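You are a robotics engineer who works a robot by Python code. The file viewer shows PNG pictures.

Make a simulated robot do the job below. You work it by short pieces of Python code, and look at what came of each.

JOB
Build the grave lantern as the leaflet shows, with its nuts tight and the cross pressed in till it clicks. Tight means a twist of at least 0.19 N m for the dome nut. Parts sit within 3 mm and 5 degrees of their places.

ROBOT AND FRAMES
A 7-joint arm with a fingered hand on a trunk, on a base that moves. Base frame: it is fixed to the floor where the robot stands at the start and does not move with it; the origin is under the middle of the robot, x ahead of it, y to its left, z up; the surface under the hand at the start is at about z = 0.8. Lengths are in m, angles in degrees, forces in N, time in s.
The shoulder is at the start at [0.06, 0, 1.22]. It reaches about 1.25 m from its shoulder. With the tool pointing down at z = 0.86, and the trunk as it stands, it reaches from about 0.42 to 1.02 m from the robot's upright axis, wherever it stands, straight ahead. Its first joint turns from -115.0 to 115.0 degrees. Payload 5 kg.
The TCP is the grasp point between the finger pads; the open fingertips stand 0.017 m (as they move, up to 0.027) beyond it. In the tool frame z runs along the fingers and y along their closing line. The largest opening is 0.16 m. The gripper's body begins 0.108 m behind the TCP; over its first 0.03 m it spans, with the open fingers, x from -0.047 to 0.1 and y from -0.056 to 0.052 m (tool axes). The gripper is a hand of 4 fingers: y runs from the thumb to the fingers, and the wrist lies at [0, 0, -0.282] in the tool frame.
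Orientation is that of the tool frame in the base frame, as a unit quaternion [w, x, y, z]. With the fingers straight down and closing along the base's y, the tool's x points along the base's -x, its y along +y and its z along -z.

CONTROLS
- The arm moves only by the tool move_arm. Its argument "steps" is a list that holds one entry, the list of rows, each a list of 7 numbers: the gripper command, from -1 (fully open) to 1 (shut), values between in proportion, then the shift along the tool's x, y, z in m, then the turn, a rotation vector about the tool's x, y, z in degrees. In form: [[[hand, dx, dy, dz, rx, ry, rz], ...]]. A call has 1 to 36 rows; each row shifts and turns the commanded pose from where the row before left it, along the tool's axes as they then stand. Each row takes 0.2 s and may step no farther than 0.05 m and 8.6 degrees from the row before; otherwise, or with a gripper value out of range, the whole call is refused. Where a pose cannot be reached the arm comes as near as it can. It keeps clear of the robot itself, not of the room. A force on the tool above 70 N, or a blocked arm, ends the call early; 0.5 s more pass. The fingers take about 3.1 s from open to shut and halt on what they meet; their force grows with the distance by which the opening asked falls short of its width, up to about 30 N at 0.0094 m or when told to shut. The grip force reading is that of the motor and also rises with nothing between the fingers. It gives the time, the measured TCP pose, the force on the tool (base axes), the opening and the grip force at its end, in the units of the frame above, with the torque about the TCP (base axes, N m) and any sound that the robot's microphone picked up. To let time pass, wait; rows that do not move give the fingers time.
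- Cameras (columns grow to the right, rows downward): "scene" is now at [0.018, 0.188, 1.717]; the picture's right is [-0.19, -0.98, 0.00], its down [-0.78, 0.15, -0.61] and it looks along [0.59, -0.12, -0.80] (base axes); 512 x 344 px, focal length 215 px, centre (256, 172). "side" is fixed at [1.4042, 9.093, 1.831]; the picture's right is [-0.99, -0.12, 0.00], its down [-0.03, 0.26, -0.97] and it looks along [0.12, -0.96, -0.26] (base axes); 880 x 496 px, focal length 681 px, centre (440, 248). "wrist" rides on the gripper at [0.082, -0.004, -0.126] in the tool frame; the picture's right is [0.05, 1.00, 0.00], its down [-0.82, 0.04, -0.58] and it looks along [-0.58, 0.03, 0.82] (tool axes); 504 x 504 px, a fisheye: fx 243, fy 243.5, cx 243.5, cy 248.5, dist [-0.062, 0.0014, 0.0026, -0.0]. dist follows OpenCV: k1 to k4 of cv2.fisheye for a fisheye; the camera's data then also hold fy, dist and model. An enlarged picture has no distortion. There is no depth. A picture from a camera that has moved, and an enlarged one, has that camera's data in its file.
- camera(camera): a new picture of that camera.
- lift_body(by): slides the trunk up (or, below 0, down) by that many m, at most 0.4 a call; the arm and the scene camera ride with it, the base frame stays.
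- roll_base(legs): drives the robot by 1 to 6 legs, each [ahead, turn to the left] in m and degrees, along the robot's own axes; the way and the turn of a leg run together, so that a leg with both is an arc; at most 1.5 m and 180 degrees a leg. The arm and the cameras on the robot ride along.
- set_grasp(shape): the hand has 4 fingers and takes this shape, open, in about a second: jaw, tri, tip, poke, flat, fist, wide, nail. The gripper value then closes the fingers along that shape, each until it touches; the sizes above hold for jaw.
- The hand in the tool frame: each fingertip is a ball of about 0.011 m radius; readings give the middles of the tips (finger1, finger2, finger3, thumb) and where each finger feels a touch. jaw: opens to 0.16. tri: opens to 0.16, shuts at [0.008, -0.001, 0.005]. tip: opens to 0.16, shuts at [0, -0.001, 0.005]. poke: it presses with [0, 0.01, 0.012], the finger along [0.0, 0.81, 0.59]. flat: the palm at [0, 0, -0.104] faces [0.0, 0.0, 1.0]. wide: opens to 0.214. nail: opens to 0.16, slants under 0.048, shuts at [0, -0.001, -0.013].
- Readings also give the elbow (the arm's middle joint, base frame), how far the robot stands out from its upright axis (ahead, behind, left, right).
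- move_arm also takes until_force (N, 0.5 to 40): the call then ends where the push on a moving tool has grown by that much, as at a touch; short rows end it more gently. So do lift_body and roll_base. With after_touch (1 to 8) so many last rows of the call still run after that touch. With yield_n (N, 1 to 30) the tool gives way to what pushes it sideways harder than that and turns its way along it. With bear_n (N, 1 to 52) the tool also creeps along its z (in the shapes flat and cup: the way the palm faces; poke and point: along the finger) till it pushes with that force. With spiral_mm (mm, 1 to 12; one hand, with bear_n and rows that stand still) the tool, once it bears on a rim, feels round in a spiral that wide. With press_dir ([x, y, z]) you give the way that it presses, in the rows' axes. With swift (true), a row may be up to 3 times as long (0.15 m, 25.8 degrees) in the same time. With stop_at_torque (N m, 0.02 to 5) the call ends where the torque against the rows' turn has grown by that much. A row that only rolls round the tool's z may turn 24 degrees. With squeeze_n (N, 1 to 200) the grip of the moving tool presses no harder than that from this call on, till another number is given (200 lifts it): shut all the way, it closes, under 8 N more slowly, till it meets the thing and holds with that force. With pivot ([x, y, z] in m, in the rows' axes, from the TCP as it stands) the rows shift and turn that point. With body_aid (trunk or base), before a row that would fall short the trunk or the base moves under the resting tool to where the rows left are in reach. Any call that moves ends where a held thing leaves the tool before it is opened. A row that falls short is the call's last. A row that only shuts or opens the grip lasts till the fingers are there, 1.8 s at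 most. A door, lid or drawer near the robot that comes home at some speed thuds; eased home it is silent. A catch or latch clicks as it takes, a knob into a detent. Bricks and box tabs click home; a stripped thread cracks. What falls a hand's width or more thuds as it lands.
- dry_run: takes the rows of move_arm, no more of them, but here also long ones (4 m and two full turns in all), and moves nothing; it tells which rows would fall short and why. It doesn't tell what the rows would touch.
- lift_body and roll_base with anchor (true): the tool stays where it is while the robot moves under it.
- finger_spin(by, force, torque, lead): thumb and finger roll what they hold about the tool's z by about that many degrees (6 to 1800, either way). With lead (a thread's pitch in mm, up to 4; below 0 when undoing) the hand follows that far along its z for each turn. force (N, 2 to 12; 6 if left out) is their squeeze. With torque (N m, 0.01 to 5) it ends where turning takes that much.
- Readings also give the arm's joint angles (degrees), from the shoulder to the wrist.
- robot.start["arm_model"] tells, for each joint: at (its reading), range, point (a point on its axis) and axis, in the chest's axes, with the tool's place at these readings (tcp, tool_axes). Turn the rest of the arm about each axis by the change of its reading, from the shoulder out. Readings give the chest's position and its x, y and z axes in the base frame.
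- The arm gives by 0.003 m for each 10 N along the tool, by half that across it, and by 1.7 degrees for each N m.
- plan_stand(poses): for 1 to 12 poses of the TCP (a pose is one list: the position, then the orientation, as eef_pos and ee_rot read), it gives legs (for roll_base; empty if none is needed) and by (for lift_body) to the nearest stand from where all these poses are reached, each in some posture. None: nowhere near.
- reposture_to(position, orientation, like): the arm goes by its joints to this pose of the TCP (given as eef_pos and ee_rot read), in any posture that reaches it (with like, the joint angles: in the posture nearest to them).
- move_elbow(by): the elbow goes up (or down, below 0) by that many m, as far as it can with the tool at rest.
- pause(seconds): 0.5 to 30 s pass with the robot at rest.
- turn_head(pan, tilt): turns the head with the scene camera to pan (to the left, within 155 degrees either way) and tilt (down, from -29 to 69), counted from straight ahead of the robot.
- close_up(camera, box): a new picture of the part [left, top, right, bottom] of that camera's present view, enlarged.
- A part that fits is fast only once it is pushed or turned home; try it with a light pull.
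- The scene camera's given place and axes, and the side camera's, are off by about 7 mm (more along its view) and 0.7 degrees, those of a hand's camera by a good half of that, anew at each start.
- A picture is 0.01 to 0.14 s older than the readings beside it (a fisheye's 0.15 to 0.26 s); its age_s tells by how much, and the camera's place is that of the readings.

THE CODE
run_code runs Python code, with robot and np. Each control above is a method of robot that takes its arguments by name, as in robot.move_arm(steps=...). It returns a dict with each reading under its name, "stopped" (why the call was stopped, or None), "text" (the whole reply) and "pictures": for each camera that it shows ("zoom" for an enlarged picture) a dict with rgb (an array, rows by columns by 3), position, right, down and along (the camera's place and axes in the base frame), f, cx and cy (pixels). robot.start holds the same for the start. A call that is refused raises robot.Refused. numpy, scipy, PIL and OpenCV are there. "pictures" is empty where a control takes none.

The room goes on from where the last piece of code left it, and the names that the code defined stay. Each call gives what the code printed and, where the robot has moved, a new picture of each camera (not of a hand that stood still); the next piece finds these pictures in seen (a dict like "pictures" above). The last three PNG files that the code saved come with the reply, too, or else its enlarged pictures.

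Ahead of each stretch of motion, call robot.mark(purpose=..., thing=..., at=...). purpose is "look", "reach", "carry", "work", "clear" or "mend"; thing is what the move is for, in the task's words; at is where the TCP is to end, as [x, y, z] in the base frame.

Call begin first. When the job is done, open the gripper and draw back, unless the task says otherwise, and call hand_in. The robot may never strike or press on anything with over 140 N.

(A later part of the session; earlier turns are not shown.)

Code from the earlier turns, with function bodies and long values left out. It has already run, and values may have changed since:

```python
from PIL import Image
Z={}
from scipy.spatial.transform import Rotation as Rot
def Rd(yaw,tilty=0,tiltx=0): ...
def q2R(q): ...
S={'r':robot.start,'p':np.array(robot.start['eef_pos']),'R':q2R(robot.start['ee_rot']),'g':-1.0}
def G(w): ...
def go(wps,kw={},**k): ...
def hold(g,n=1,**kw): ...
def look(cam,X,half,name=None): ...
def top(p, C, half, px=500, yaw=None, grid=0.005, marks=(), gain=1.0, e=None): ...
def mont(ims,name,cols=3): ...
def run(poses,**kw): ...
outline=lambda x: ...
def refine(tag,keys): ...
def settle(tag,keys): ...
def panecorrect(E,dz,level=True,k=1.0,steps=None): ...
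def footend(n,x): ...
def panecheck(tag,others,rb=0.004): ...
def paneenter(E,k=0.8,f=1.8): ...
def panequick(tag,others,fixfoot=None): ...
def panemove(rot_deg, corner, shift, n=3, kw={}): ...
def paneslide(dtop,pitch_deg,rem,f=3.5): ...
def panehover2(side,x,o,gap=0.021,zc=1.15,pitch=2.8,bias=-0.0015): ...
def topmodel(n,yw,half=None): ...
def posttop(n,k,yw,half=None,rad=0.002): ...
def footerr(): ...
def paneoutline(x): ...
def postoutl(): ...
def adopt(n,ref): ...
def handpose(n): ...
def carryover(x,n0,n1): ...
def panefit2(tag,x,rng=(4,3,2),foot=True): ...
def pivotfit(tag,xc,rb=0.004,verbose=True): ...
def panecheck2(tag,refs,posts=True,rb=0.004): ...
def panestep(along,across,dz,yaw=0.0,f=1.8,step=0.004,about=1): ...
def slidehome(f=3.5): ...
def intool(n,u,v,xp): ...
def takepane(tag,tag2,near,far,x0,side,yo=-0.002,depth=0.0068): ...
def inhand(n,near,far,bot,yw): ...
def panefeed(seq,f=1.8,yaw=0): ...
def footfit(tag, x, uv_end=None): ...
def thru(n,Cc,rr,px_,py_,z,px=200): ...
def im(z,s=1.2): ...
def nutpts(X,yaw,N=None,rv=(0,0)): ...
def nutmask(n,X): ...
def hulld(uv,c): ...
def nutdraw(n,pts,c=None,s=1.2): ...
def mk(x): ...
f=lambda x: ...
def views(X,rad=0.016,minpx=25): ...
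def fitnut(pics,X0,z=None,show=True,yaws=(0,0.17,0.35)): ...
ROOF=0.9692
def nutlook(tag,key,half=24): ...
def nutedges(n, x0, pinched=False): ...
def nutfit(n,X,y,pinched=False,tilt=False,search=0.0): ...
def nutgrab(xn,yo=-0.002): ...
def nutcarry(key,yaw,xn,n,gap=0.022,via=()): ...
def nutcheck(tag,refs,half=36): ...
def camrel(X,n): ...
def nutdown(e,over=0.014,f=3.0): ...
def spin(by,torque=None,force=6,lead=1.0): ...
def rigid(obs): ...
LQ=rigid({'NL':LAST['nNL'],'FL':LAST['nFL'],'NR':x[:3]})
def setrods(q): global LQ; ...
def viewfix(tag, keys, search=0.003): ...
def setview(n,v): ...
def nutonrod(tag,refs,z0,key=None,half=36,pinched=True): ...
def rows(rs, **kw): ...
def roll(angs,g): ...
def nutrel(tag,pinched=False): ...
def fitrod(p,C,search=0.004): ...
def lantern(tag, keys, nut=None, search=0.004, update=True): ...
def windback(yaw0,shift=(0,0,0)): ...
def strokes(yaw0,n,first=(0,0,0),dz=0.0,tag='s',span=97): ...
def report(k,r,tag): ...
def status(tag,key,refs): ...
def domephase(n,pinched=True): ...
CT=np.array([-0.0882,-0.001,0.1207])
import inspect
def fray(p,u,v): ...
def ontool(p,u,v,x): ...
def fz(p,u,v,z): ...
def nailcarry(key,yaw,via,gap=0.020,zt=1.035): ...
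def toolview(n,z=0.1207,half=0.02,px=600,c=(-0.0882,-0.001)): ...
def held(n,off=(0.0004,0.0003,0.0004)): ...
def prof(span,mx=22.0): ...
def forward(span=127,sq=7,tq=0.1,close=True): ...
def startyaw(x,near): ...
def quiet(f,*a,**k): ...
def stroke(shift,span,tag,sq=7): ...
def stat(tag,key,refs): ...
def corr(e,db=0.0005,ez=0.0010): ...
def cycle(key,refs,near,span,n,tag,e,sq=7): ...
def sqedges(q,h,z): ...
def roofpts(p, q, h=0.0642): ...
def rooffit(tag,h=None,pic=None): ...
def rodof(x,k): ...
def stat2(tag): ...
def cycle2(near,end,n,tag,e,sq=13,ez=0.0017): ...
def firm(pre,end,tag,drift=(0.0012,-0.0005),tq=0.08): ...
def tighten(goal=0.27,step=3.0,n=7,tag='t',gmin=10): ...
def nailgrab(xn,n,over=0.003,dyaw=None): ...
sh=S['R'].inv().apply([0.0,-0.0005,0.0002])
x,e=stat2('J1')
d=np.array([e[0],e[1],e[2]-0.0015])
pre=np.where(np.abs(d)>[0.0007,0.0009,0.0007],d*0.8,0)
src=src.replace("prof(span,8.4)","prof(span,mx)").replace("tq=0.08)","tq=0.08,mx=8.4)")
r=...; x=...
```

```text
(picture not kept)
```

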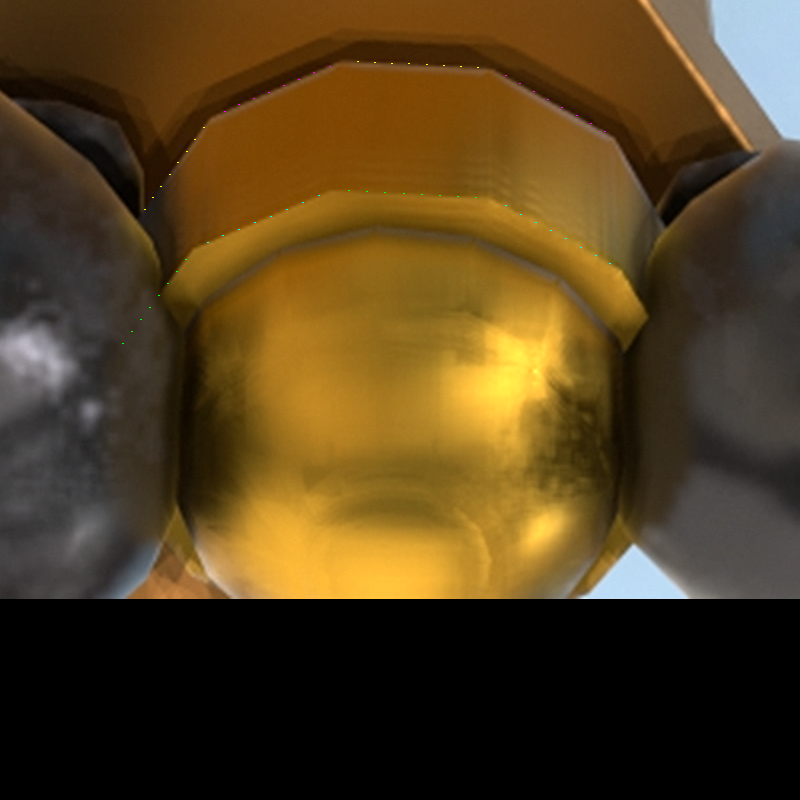

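```python
S['R']=q2R(S['r']['ee_rot'])
r=tighten(goal=0.26,step=5.0,n=9,tag='J3')
```

```text
0 t 919.4 yaw 23.9 F [-2.7, 1.0, -0.5] Mz 0.18 w 0.0169 gf 30.4 nut [0.6 0.3 1.4] vertex 9.6  | [None, [-0.0007, 0.0106, -0.0117], None, [0.0012, -0.0121, -0.0148]]
1 t 920.1 yaw 19.1 F [-0.8, -0.3, 0.3] Mz 0.24 w 0.0169 gf 30.0 nut [0.6 0.3 1.5] vertex 5.0  | [None, [-0.0011, 0.0113, -0.0119], None, [0.0011, -0.0125, -0.0147]]
2 t 920.9 yaw 14.1 F [0.8, 2.8, -1.0] Mz 0.3 w 0.0169 gf 29.5 nut [0.8 0.1 1.3] vertex 0.8  | [None, [-0.001, 0.0107, -0.012], None, [0.0027, -0.0121, -0.0152]]
at 921 s; pictures: scene, wrist, side, a.png
```

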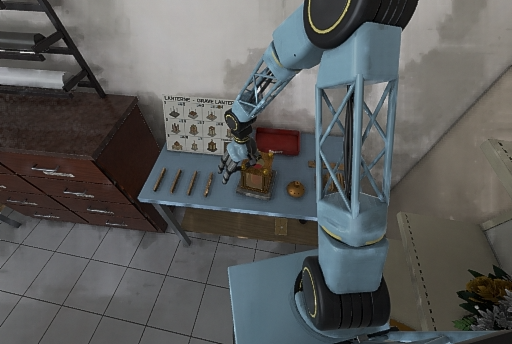

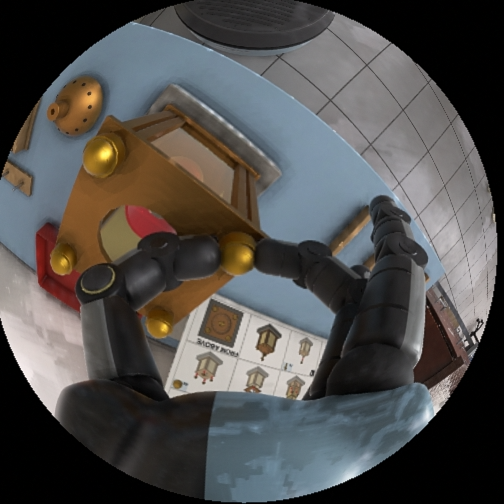

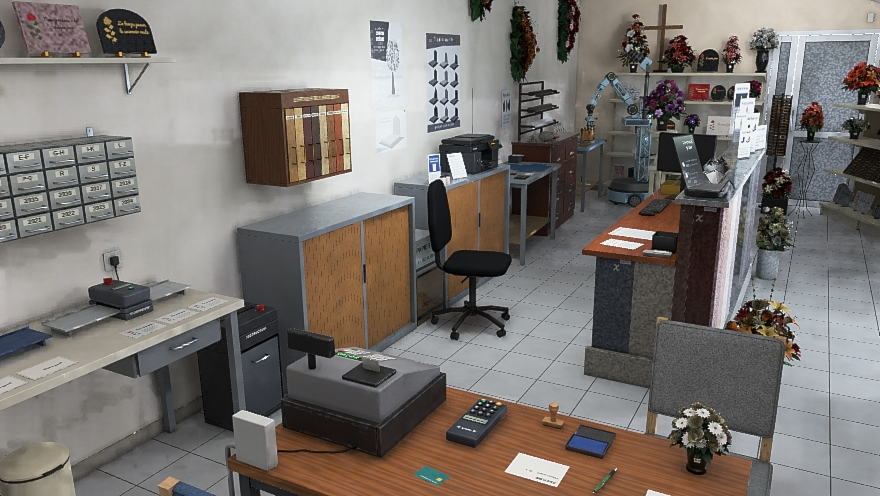

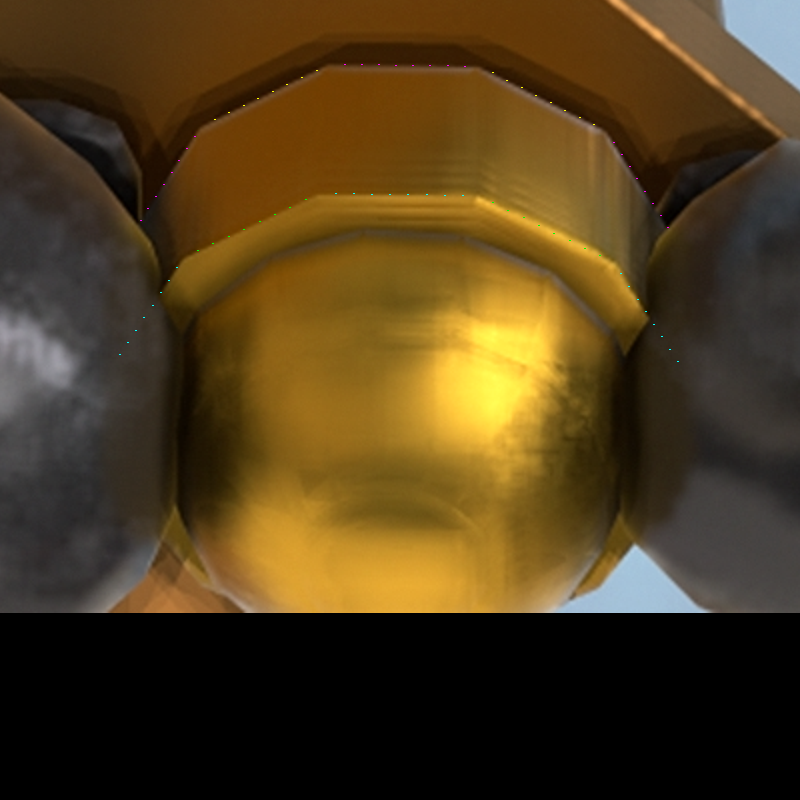

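```python
r=rows(roll([0,0,0,0],1.0)); x,e=report(0,r,'J4')
```

```text
t 921.7 pos [0.5999, 0.1278, 0.9689] yaw 14.14 zax [-0.0027  0.0057] F [0.3, 3.0, 0.7] M [0.0, 0.05, 0.22] w 0.0169 gf 30.2 | err mm [ 0.  -0.1 -0.1]
   >> mean force: [0.29, 2.47, -0.11]
   >> touch: [-, [-0.0009, 0.0112, -0.0119], -, [0.0017, -0.0115, -0.0152]]
0 t 921.7 yaw 14.1 F [0.3, 3.0, 0.7] Mz 0.22 w 0.0169 gf 30.2 nut [0.8 0.1 1.3] vertex 0.9  | [None, [-0.0009, 0.0112, -0.0119], None, [0.0017, -0.0115, -0.0152]]
at 922 s; pictures: scene, wrist, side, a.png
```

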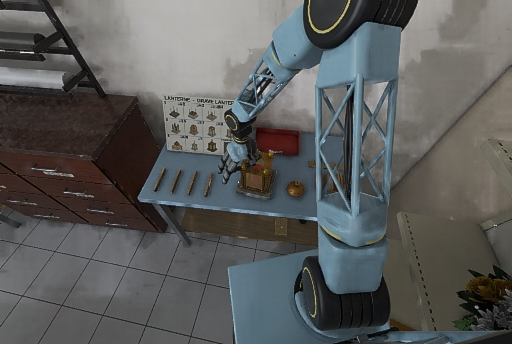

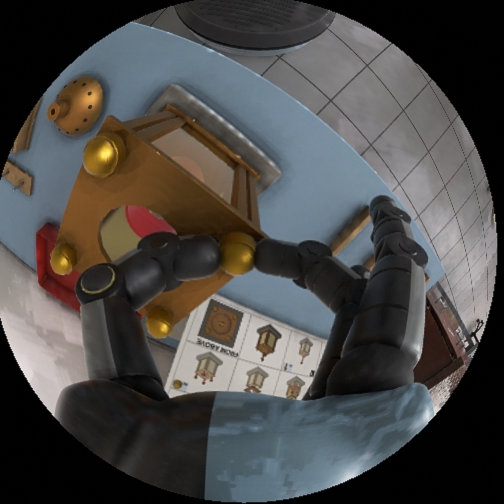

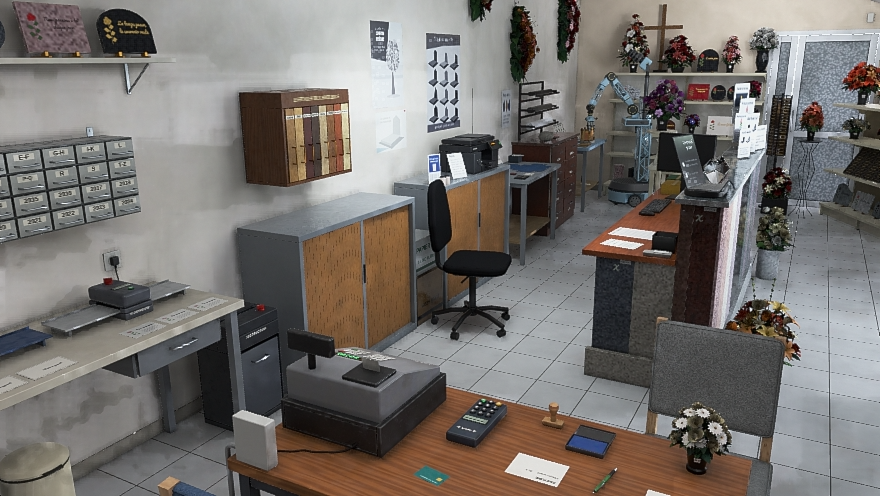

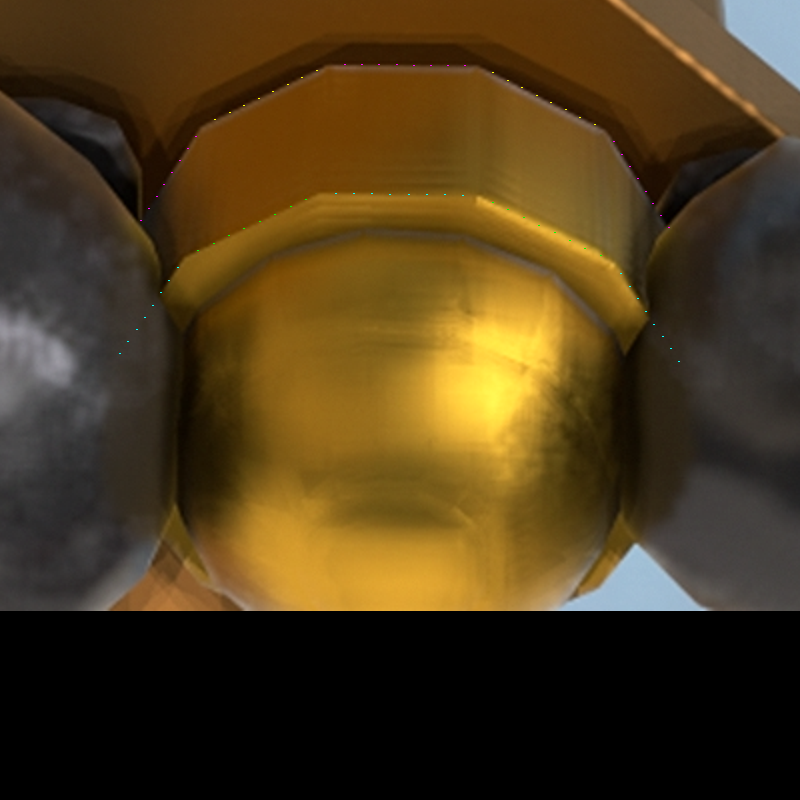

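```python
r=tighten(goal=0.33,step=3.5,n=2,tag='J5')
```

```text
0 t 922.4 yaw 10.6 F [1.3, 0.0, 0.2] Mz 0.26 w 0.0169 gf 30.4 nut [-0.2  0.9  2.3] vertex 28.2  | [None, [-0.0002, 0.0113, -0.013], None, [0.002, -0.0129, -0.0145]]
1 t 923.1 yaw 7.2 F [-0.6, -0.5, 0.3] Mz 0.31 w 0.0167 gf 29.7 nut [-0.1  0.6  2.2] vertex 24.9  | [None, [-0.001, 0.0117, -0.0117], None, [0.002, -0.0133, -0.0136]]
at 923 s; pictures: scene, wrist, side, a.png
```

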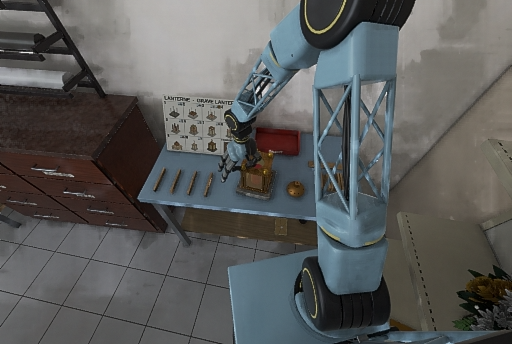

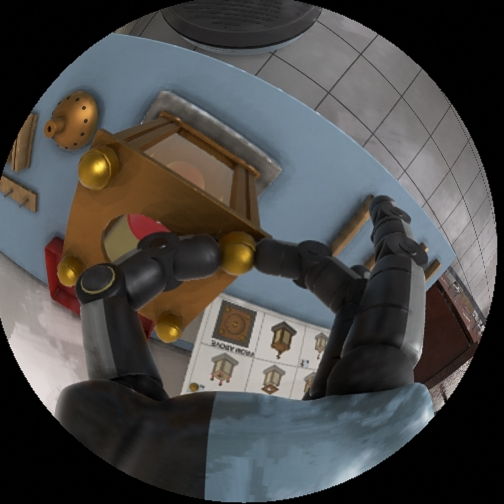

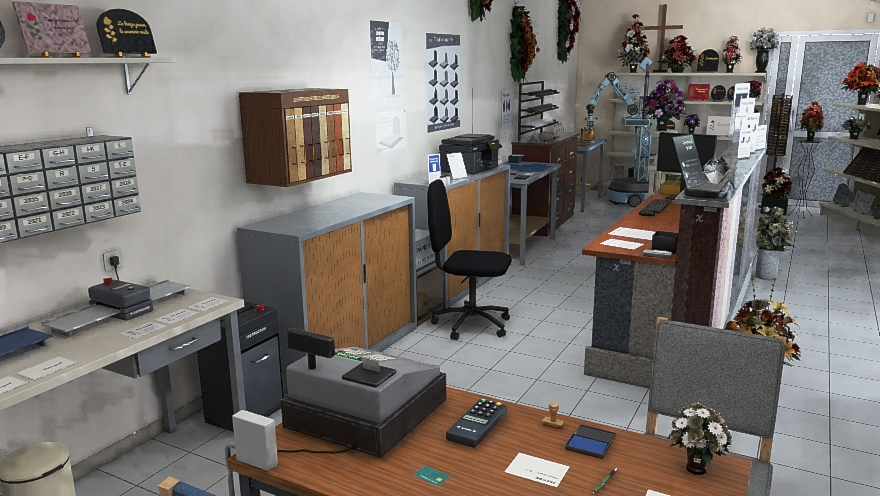

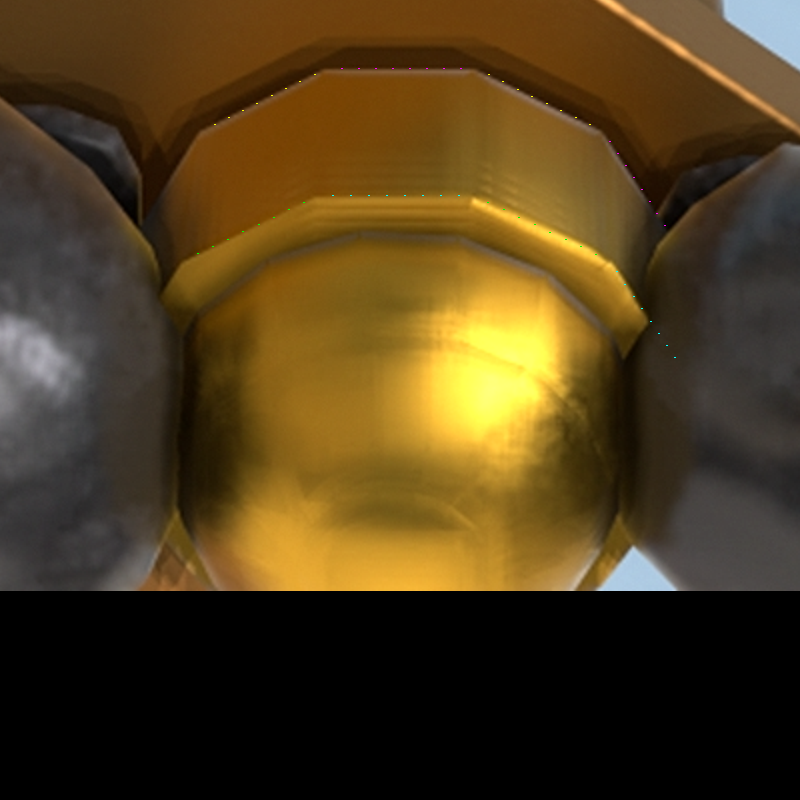

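```python
robot.mark(purpose="clear",thing="dome nut",at=[0.600,0.128,1.005])
GO=G(0.032)
r=rows([[GO,0,0,0,0,0,0]])
assert r['width']>0.028 and np.linalg.norm(r['contact_force'])<4
x,e=quiet(nutrel,'J6',False); print(np.round(e*1000,1),np.degrees(x[3])%30)
DONE=['NR','FR','FL','NL']
S['R']=q2R(r['ee_rot']); p0=S['p'].copy()
robot.mark(purpose="reach",thing="dome nut",at=[0.557,0.038,0.969])
r=go([(p0+[0,0,0.046],Rd(14)),([0.5572,0.038,1.017],Rd(78)),([0.5572,0.038,0.998],Rd(82))],rad=0.02,v=0.03,acc=0.005,w=8.3)
r=hold(S['g'],1)
Xn=np.array([0.5572,0.038,ROOF+0.0039]); look('wrist',Xn+[0,0,0.008],32,'N0_n'); xn,i=nutfit('N0_n',Xn,np.radians(7),search=0.004); i.save('a.png'); print((camrel(xn[:3],'N0_n')-CT)*1000,np.degrees(xn[3])%30)
```

```text
t 924.8 pos [0.5996, 0.1276, 0.9705] yaw 6.65 zax [-0.0002  0.004 ] F [0.1, 0.0, -0.2] M [-0.02, 0.01, -0.04] w 0.0321 gf 0.1 | err mm [-0.3 -0.3  1.5]
   >> mean force: [0.12, -0.1, -0.38]
[0.4 1.  2.3] 25.83089881062626
t 928.4 pos [0.5556, 0.0381, 0.9971] yaw 81.65 zax [0.0015 0.0013] F [-0.7, 0.0, 0.9] M [-0.02, -0.01, 0.02] w 0.032 gf 0.0 | err mm [-1.6  0.1 -0.9]
t 928.7 pos [0.5556, 0.038, 0.9971] yaw 81.65 zax [0.0015 0.0013] F [-0.3, 0.2, -0.2] M [-0.02, 0.03, 0.02] w 0.032 gf 0.0 | err mm [-1.6  0.  -0.9]
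   >> mean force: [-0.25, -0.05, 0.43]
edgefit median px 0.19
nut [0.5575 0.0377 0.9731] in tool mm [ 0.092  -1.912  24.0118] flat vs pinch 14.1 tilt [0. 0.]
[ 1.0201  0.9295 30.5638] 20.708618839637065
at 929 s; pictures: scene, wrist, side, a.png
```

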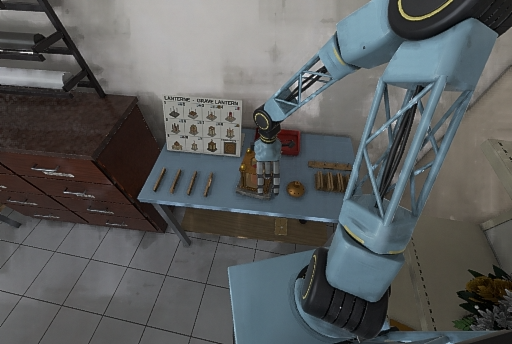

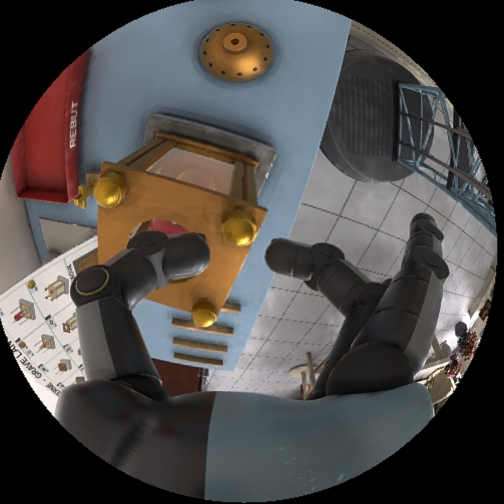

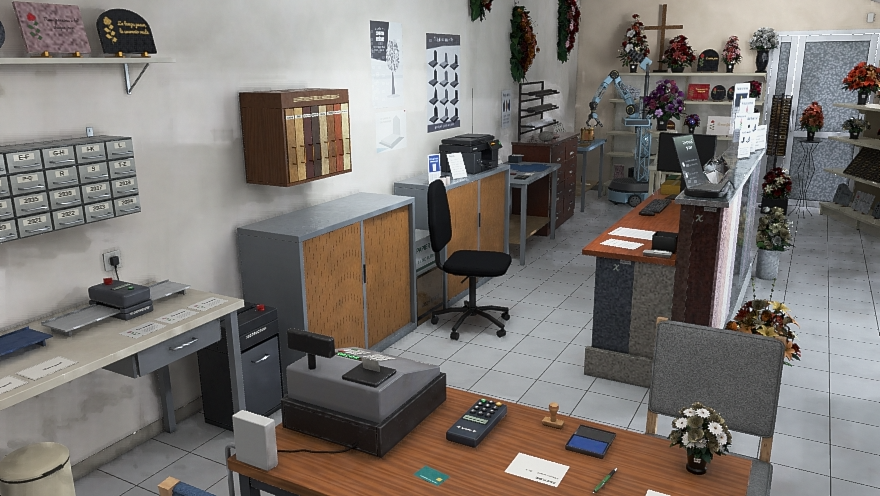

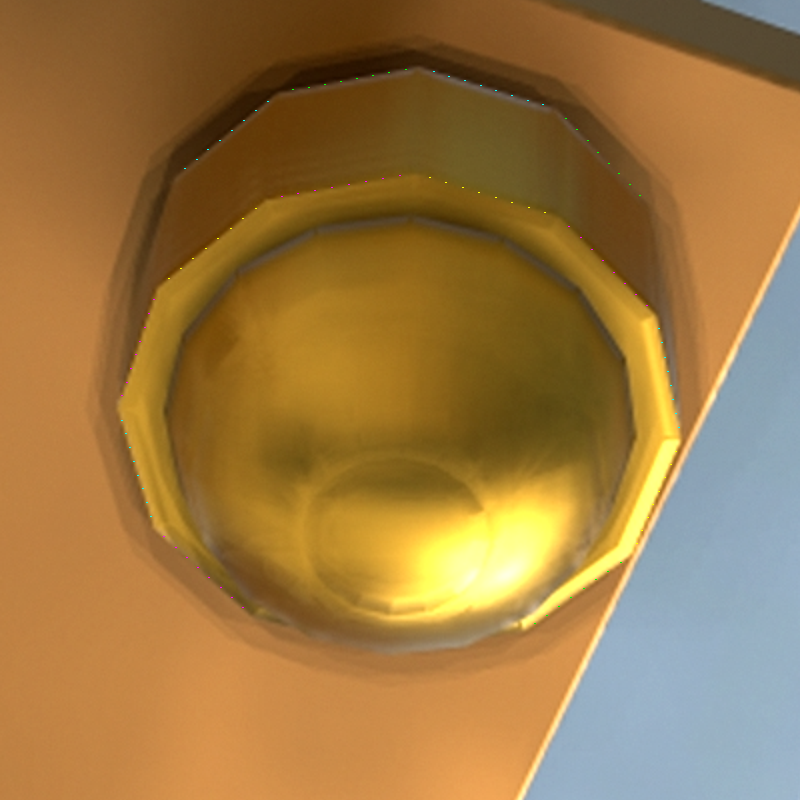

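```python
R=q2R(S['r']['ee_rot']); e=camrel(xn[:3],'N0_n')-CT; d=R.apply(e); p0=S['p'].copy(); R0_=S['R']; dyaw=14.0; dz=-d[2]-0.0017
ds=[0.005,0.010,0.015,0.020,0.024,dz-0.002,dz]
r=run([(p0+np.r_[d[:2],0]*0.8*min(1,(i+1)/3)+[0,0,-h],Rot.from_euler('z',dyaw*min(1,(i+1)/4),degrees=True)*R0_,S['g']) for i,h in enumerate(ds)],until_force=2.5)
x,e=quiet(nutrel,'N1',False); print(np.round(e*1000,1),np.degrees(x[3])%30)
```

```text
t 930.6 pos [0.5557, 0.0372, 0.9707] yaw 95.59 zax [-0.0015  0.0013] F [1.2, -0.9, 0.2] M [-0.02, -0.02, 0.02] w 0.032 gf 0.0 | err mm [-0.7 -0.1  1.6]
[1.6 0.3 3.3] 20.581356423132622
at 931 s; pictures: scene, wrist, side, a.png
```

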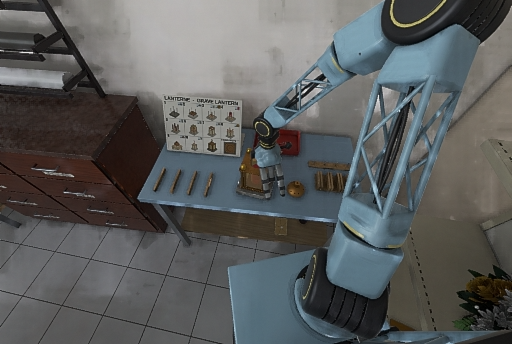

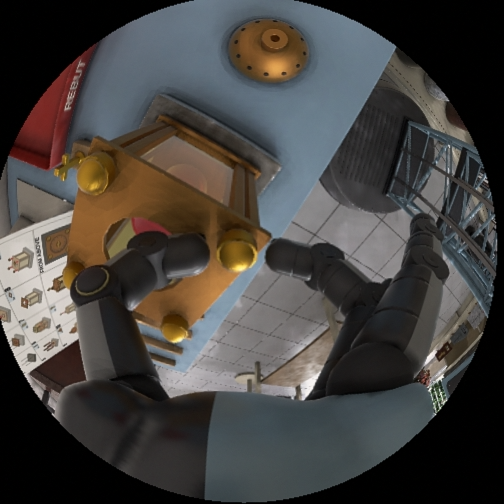

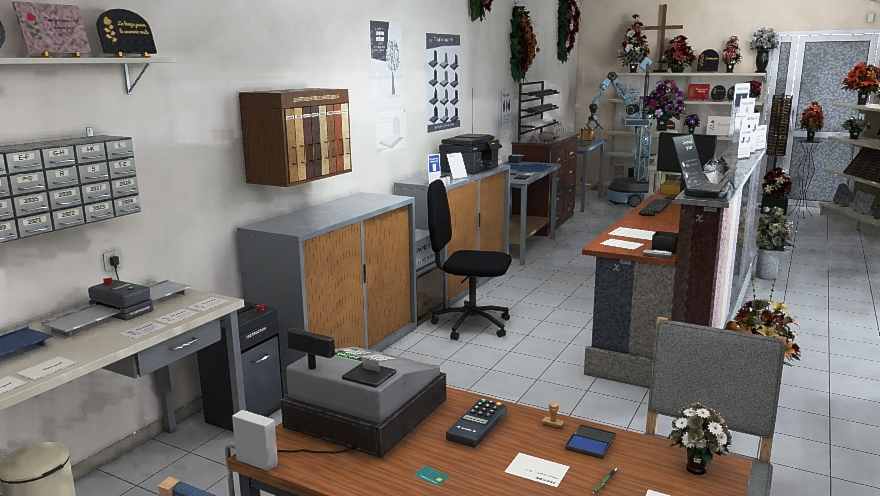

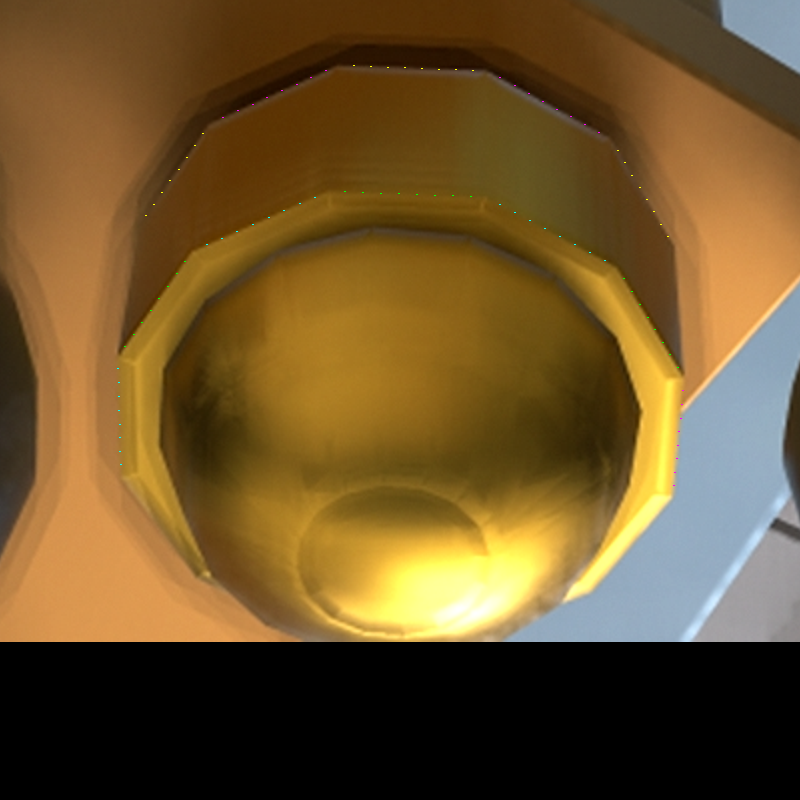

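```python
robot.mark(purpose="work",thing="dome nut",at=[0.557,0.037,0.969])
r=rows([[GO,0.0013,0,0.0012,0,0,0],[GO,0,0,0,0,0,0]])
x,e=quiet(nutrel,'N2',False); print(np.round(e*1000,1),np.degrees(x[3])%30)
if np.abs(e[:2]).max()<0.0013 and 0.001<e[2]<0.0026:
    r=rows([[1,0,0,0,0,0,0]]*3,squeeze_n=200); x,e=report(0,r,'N3')
    if r['gripper_force']>15 and np.linalg.norm(r['contact_force'])<5: r=tighten(goal=0.27,step=4.0,n=6,tag='N4')
```

```text
t 931.0 pos [0.5559, 0.037, 0.9679] yaw 95.59 zax [-0.0015  0.0013] F [-0.6, -0.2, 0.7] M [-0.03, -0.02, -0.04] w 0.032 gf 0.1 | err mm [-0.6  1.  -0. ]
[ 0.3 -0.   1.4] 20.98547345469688
t 932.9 pos [0.5556, 0.0362, 0.969] yaw 95.68 zax [-0.0043  0.0012] F [-0.8, 0.1, 0.2] M [-0.01, 0.0, 0.1] w 0.0127 gf 30.0 | err mm [-0.9  0.2  1.1]
   >> mean force: [0.01, 0.41, 0.73]
   >> touch: [-, [0.0003, 0.0095, -0.0136], -, [0.0014, -0.0126, -0.0153]]
0 t 932.9 yaw 95.7 F [-0.8, 0.1, 0.2] Mz 0.1 w 0.0127 gf 30.0 nut [ 0.6 -0.9 -0.3] vertex 18.1  | [None, [0.0003, 0.0095, -0.0136], None, [0.0014, -0.0126, -0.0153]]
0 t 933.7 yaw 92.1 F [0.8, -0.3, 0.3] Mz 0.19 w 0.0129 gf 30.1 nut [ 0.8 -0.6 -0.4] vertex 16.7  | [None, [-0.0011, 0.0104, -0.0132], None, [0.0008, -0.0141, -0.015]]
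1 t 934.3 yaw 88.4 F [-1.1, -0.2, 0.8] Mz 0.22 w 0.0129 gf 30.1 nut [ 0.2 -0.5 -0.2] vertex 13.7  | [None, [-0.0009, 0.0102, -0.0124], None, [0.001, -0.0146, -0.0153]]
2 t 935.0 yaw 84.0 F [-4.5, 0.1, 0.1] Mz 0.22 w 0.0128 gf 29.3 nut [ 0.1  0.2 -0.1] vertex 10.2  | [None, [-0.001, 0.01, -0.0135], None, [0.001, -0.0138, -0.015]]
3 t 935.6 yaw 80.5 F [-4.2, 0.5, -0.3] Mz 0.27 w 0.0126 gf 30.3 nut [ 0.3 -0.1  0. ] vertex 6.9  | [None, [-0.0008, 0.0096, -0.0124], None, [0.0011, -0.0127, -0.0154]]
at 936 s; pictures: scene, wrist, side, a.png
```

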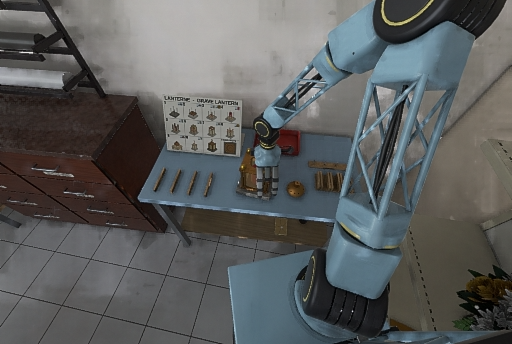

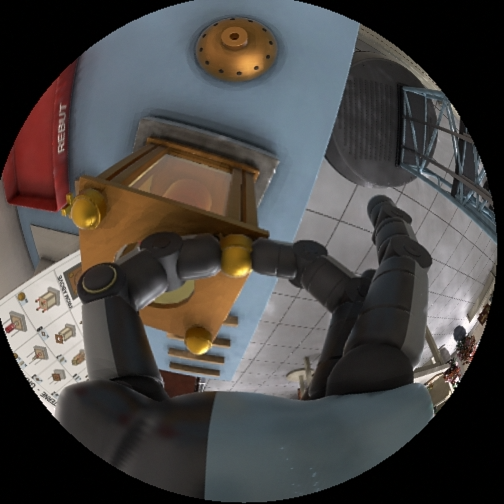

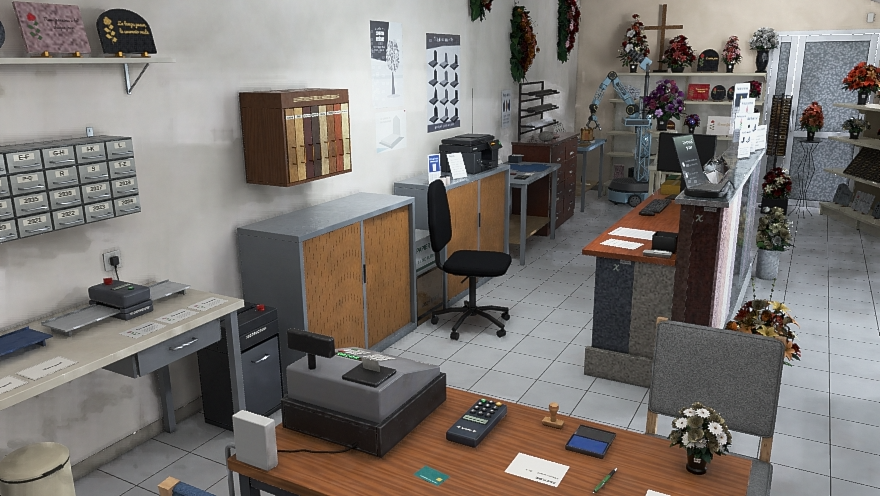

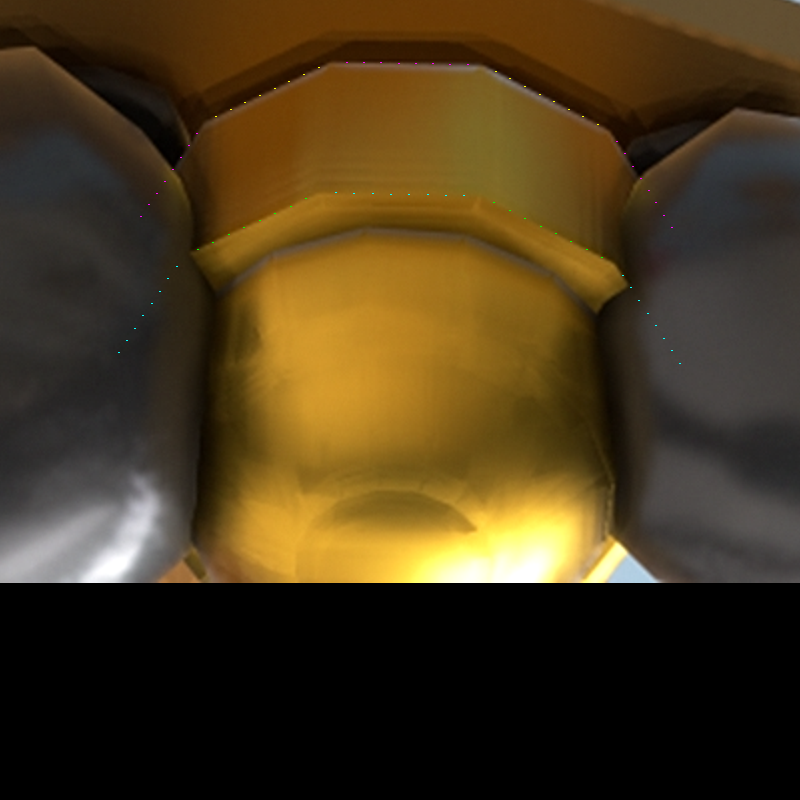

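```python
def nutpos(k): return np.r_[rodof(np.r_[LQ,0],k)[:2],ROOF+0.0039]
setrods([0.6240,0.0610,-26.0])
ims=[]
for k in['FR','NL']:
    look('wrist',nutpos(k)+[0,0,0.008],30,'N5'+k); x,i=nutfit('N5'+k,nutpos(k),0.0,search=0.004); print(k,'vertex %.1f'%(np.degrees(x[3])%30)); ims.append(i)
mont(ims,'a.png',2)
# history from stored whole pictures
for n in['D4_w','D6_w','E0o_w','E2o_w','F0o_w','G1_w','A4_w','A6_w','A8_w','H1o_w','I0o_w','I3o_w']:
    out=[]
    for k in['NR','FR','FL']:
        if n[0] in 'DEFG' and k=='FL': continue
        try:
            x,i=quiet(nutfit,n,nutpos(k),0.0,search=0.004); out.append('%s %.1f'%(k,np.degrees(x[3])%30))
        except Exception as ex: out.append(k+' ?')
    print(n,Z[n]['rd']['time_s'],out)
```

```text
edgefit median px 0.10
nut [ 0.6456 -0.0097  0.9734] in tool mm [ 30.7727 -96.2325  -4.0983] flat vs pinch 9.6 tilt [0. 0.]
FR vertex 15.1
edgefit median px 0.20
nut [0.604  0.1258 0.9727] in tool mm [-96.0139 -32.771   -3.7377] flat vs pinch -6.5 tilt [0. 0.]
NL vertex 29.1
D4_w 714.1 ['NR 29.1', 'FR 21.2']
D6_w 717.3 ['NR 18.1', 'FR 8.5']
E0o_w 730.9 ['NR 18.6', 'FR 6.0']
E2o_w 745.3 ['NR 22.6', 'FR 2.2']
F0o_w 761.1 ['NR 15.8', 'FR 2.8']
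G1_w 794.9 ['NR 15.6', 'FR 8.5']
A4_w 827.8 ['NR 29.8', 'FR 0.8', 'FL 3.4']
A6_w 831.1 ['NR 8.0', 'FR 15.0', 'FL 3.6']
A8_w 838.8 ['NR 24.9', 'FR 5.9', 'FL 5.1']
H1o_w 853.1 ['NR 20.1', 'FR 7.5', 'FL 5.0']
I0o_w 874.6 ['NR 24.9', 'FR 11.7', 'FL 4.2']
I3o_w 896.7 ['NR 20.7', 'FR 5.0', 'FL 6.1']
at 936 s; pictures: a.png
```

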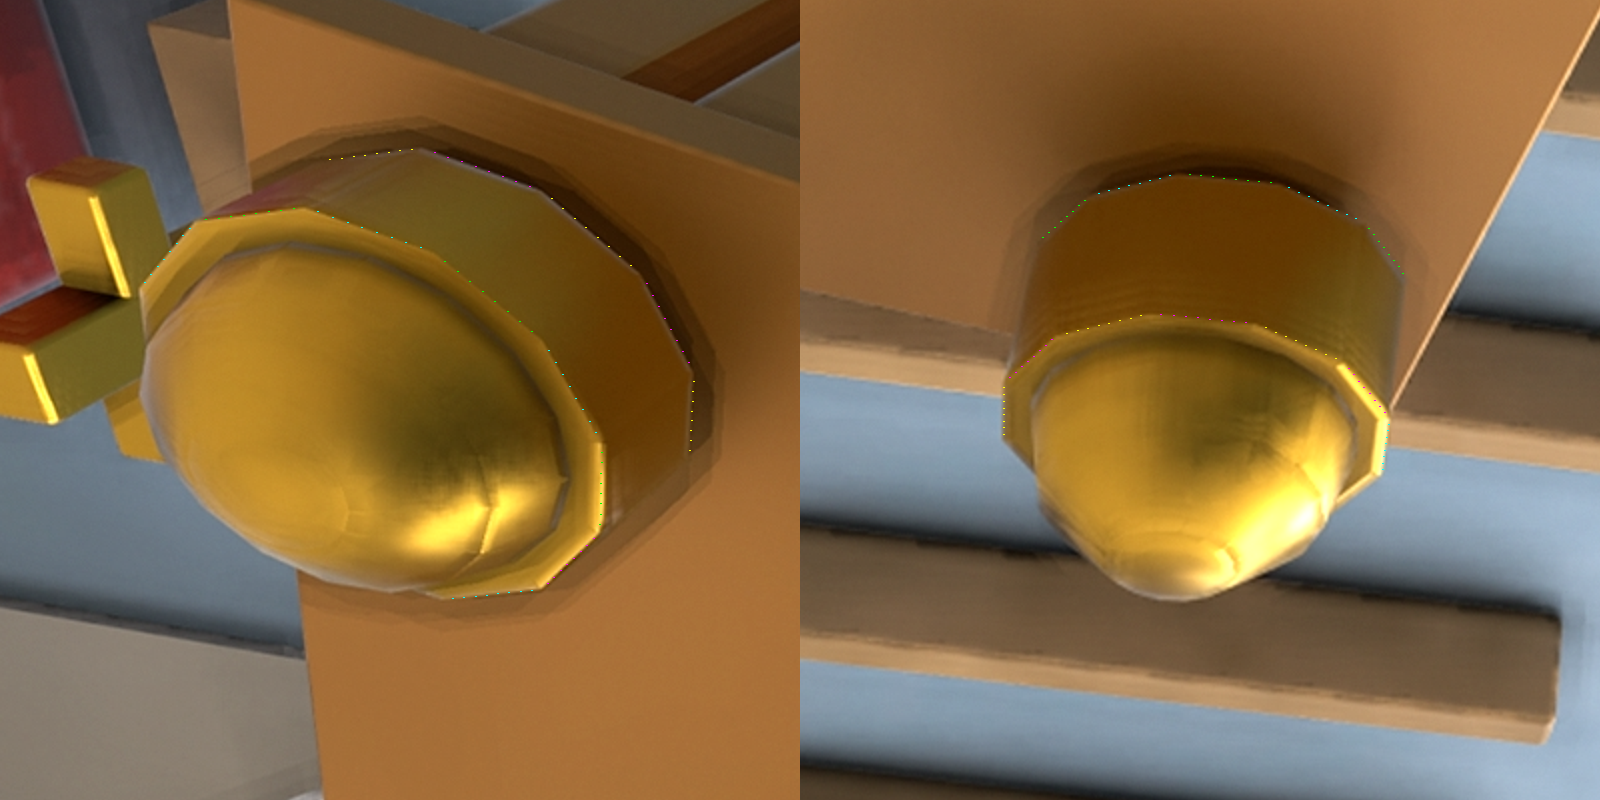

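```python
def phases(tag,keys):
    out={}
    for k in keys:
        look('wrist',nutpos(k)+[0,0,0.008],32,tag+k); x,i=quiet(nutfit,tag+k,nutpos(k),0.0,search=0.004); out[k]=x
    ks=list(out); s=''
    if 'FR' in out and 'NL' in out: d=out['NL'][:2]-out['FR'][:2]; s='lantern yaw %.1f'%(np.degrees(np.arctan2(d[1],d[0]))-135)
    print('t',S['r']['time_s'],s,{k:(round(np.degrees(v[3])%30,1),round((v[2]-ROOF)*1000,1)) for k,v in out.items()}); return out
r=rows(roll([0,0,0],1.0)); phases('N6',['FR','NL']); x,e=report(0,r,'N6')
robot.mark(purpose="clear",thing="dome nut",at=[0.557,0.037,0.969])
r=rows([[GO,0,0,0,0,0,0]]); phases('N7',['NR','FR','NL'])
for j in range(2):
    r=robot.pause(seconds=15); S['r']=r; phases('N8%d'%j,['NR','FR','NL'])
```

```text
t 936.2 pos [0.5558, 0.0365, 0.9692] yaw 80.34 zax [-0.0002 -0.0028] F [-4.1, 0.8, -0.9] M [-0.01, 0.0, 0.27] w 0.0125 gf 29.9 | err mm [-0.7  0.5  1.3]
   >> mean force: [-4.05, 0.5, 0.08]
   >> touch: [-, [-0.0008, 0.0093, -0.0131], -, [0.0006, -0.0133, -0.0148]]
t 936.2 lantern yaw -25.9 {'FR': (np.float64(16.9), np.float64(3.8)), 'NL': (np.float64(1.1), np.float64(3.3))}
0 t 936.2 yaw 80.3 F [-4.1, 0.8, -0.9] Mz 0.27 w 0.0125 gf 29.9 nut [0.4 0.1 0.2] vertex 7.2  | [None, [-0.0008, 0.0093, -0.0131], None, [0.0006, -0.0133, -0.0148]]
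t 938.3 pos [0.556, 0.0365, 0.9694] yaw 80.34 zax [-0.0002 -0.0028] F [0.5, 0.9, 1.2] M [-0.01, -0.02, -0.01] w 0.0323 gf 0.0 | err mm [-0.5  0.5  1.5]
   >> mean force: [-0.16, -0.18, 0.4]
t 938.3 lantern yaw -26.0 {'NR': (np.float64(9.8), np.float64(3.5)), 'FR': (np.float64(0.6), np.float64(4.1)), 'NL': (np.float64(0.6), np.float64(3.4))}
t 953.5 lantern yaw -26.0 {'NR': (np.float64(9.8), np.float64(3.5)), 'FR': (np.float64(0.4), np.float64(4.0)), 'NL': (np.float64(1.1), np.float64(3.4))}
t 968.7 lantern yaw -26.0 {'NR': (np.float64(9.7), np.float64(3.5)), 'FR': (np.float64(0.4), np.float64(4.0)), 'NL': (np.float64(1.0), np.float64(3.4))}
at 969 s; pictures: scene, wrist, side, a.png
```

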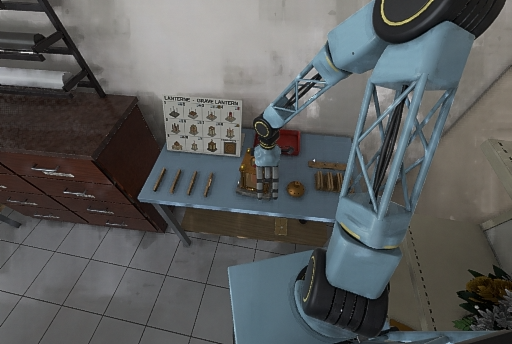

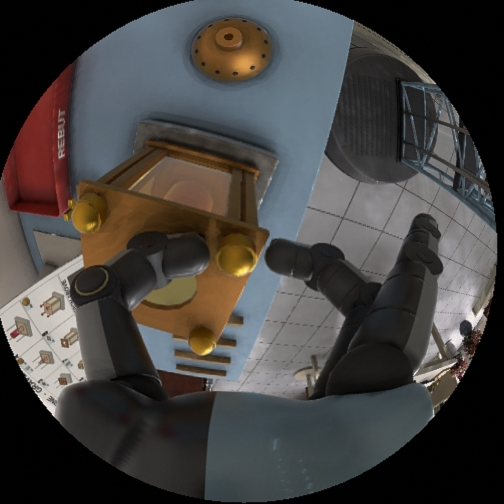

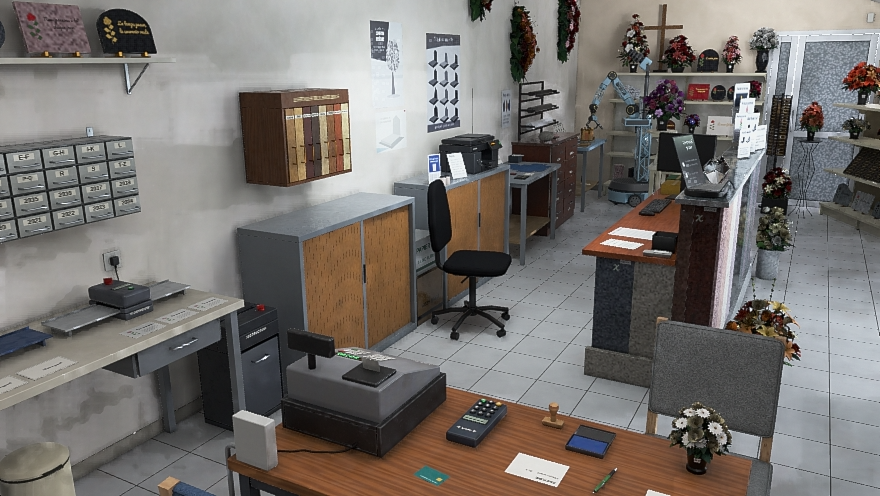

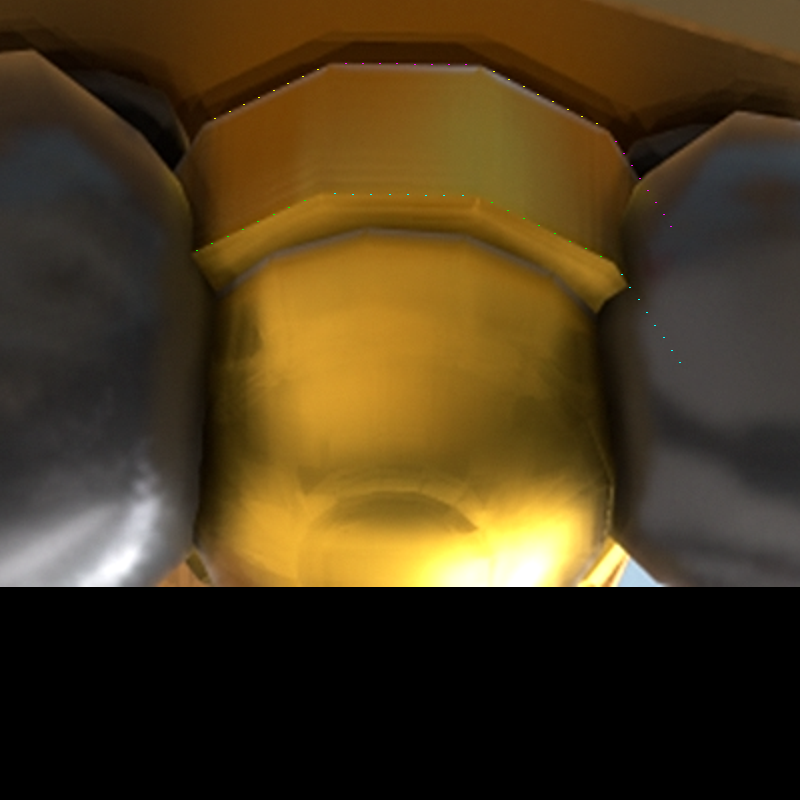

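```python
ims=[]
for n in['N6FR','N7FR','N81FR','N6NL','N7NL','N81NL']:
    k=n[-2:]; x,i=quiet(nutfit,n,nutpos(k),0.0,search=0.004)
    ims.append(top(Z[n],x[:3]+[0,0,0.010],0.019,600,grid=0,gain=1.2,marks=[(x[:3]+[0,0,0.01],0.0125)]))
mont(ims,'a.png',3)
ims=[]
for n in['N6FR','N7FR']:
    x,i=quiet(nutfit,n,nutpos('FR'),0.0,search=0.004); ims.append(i)
mont(ims,'b.png',2)
```

```text
at 969 s; pictures: a.png, b.png
```

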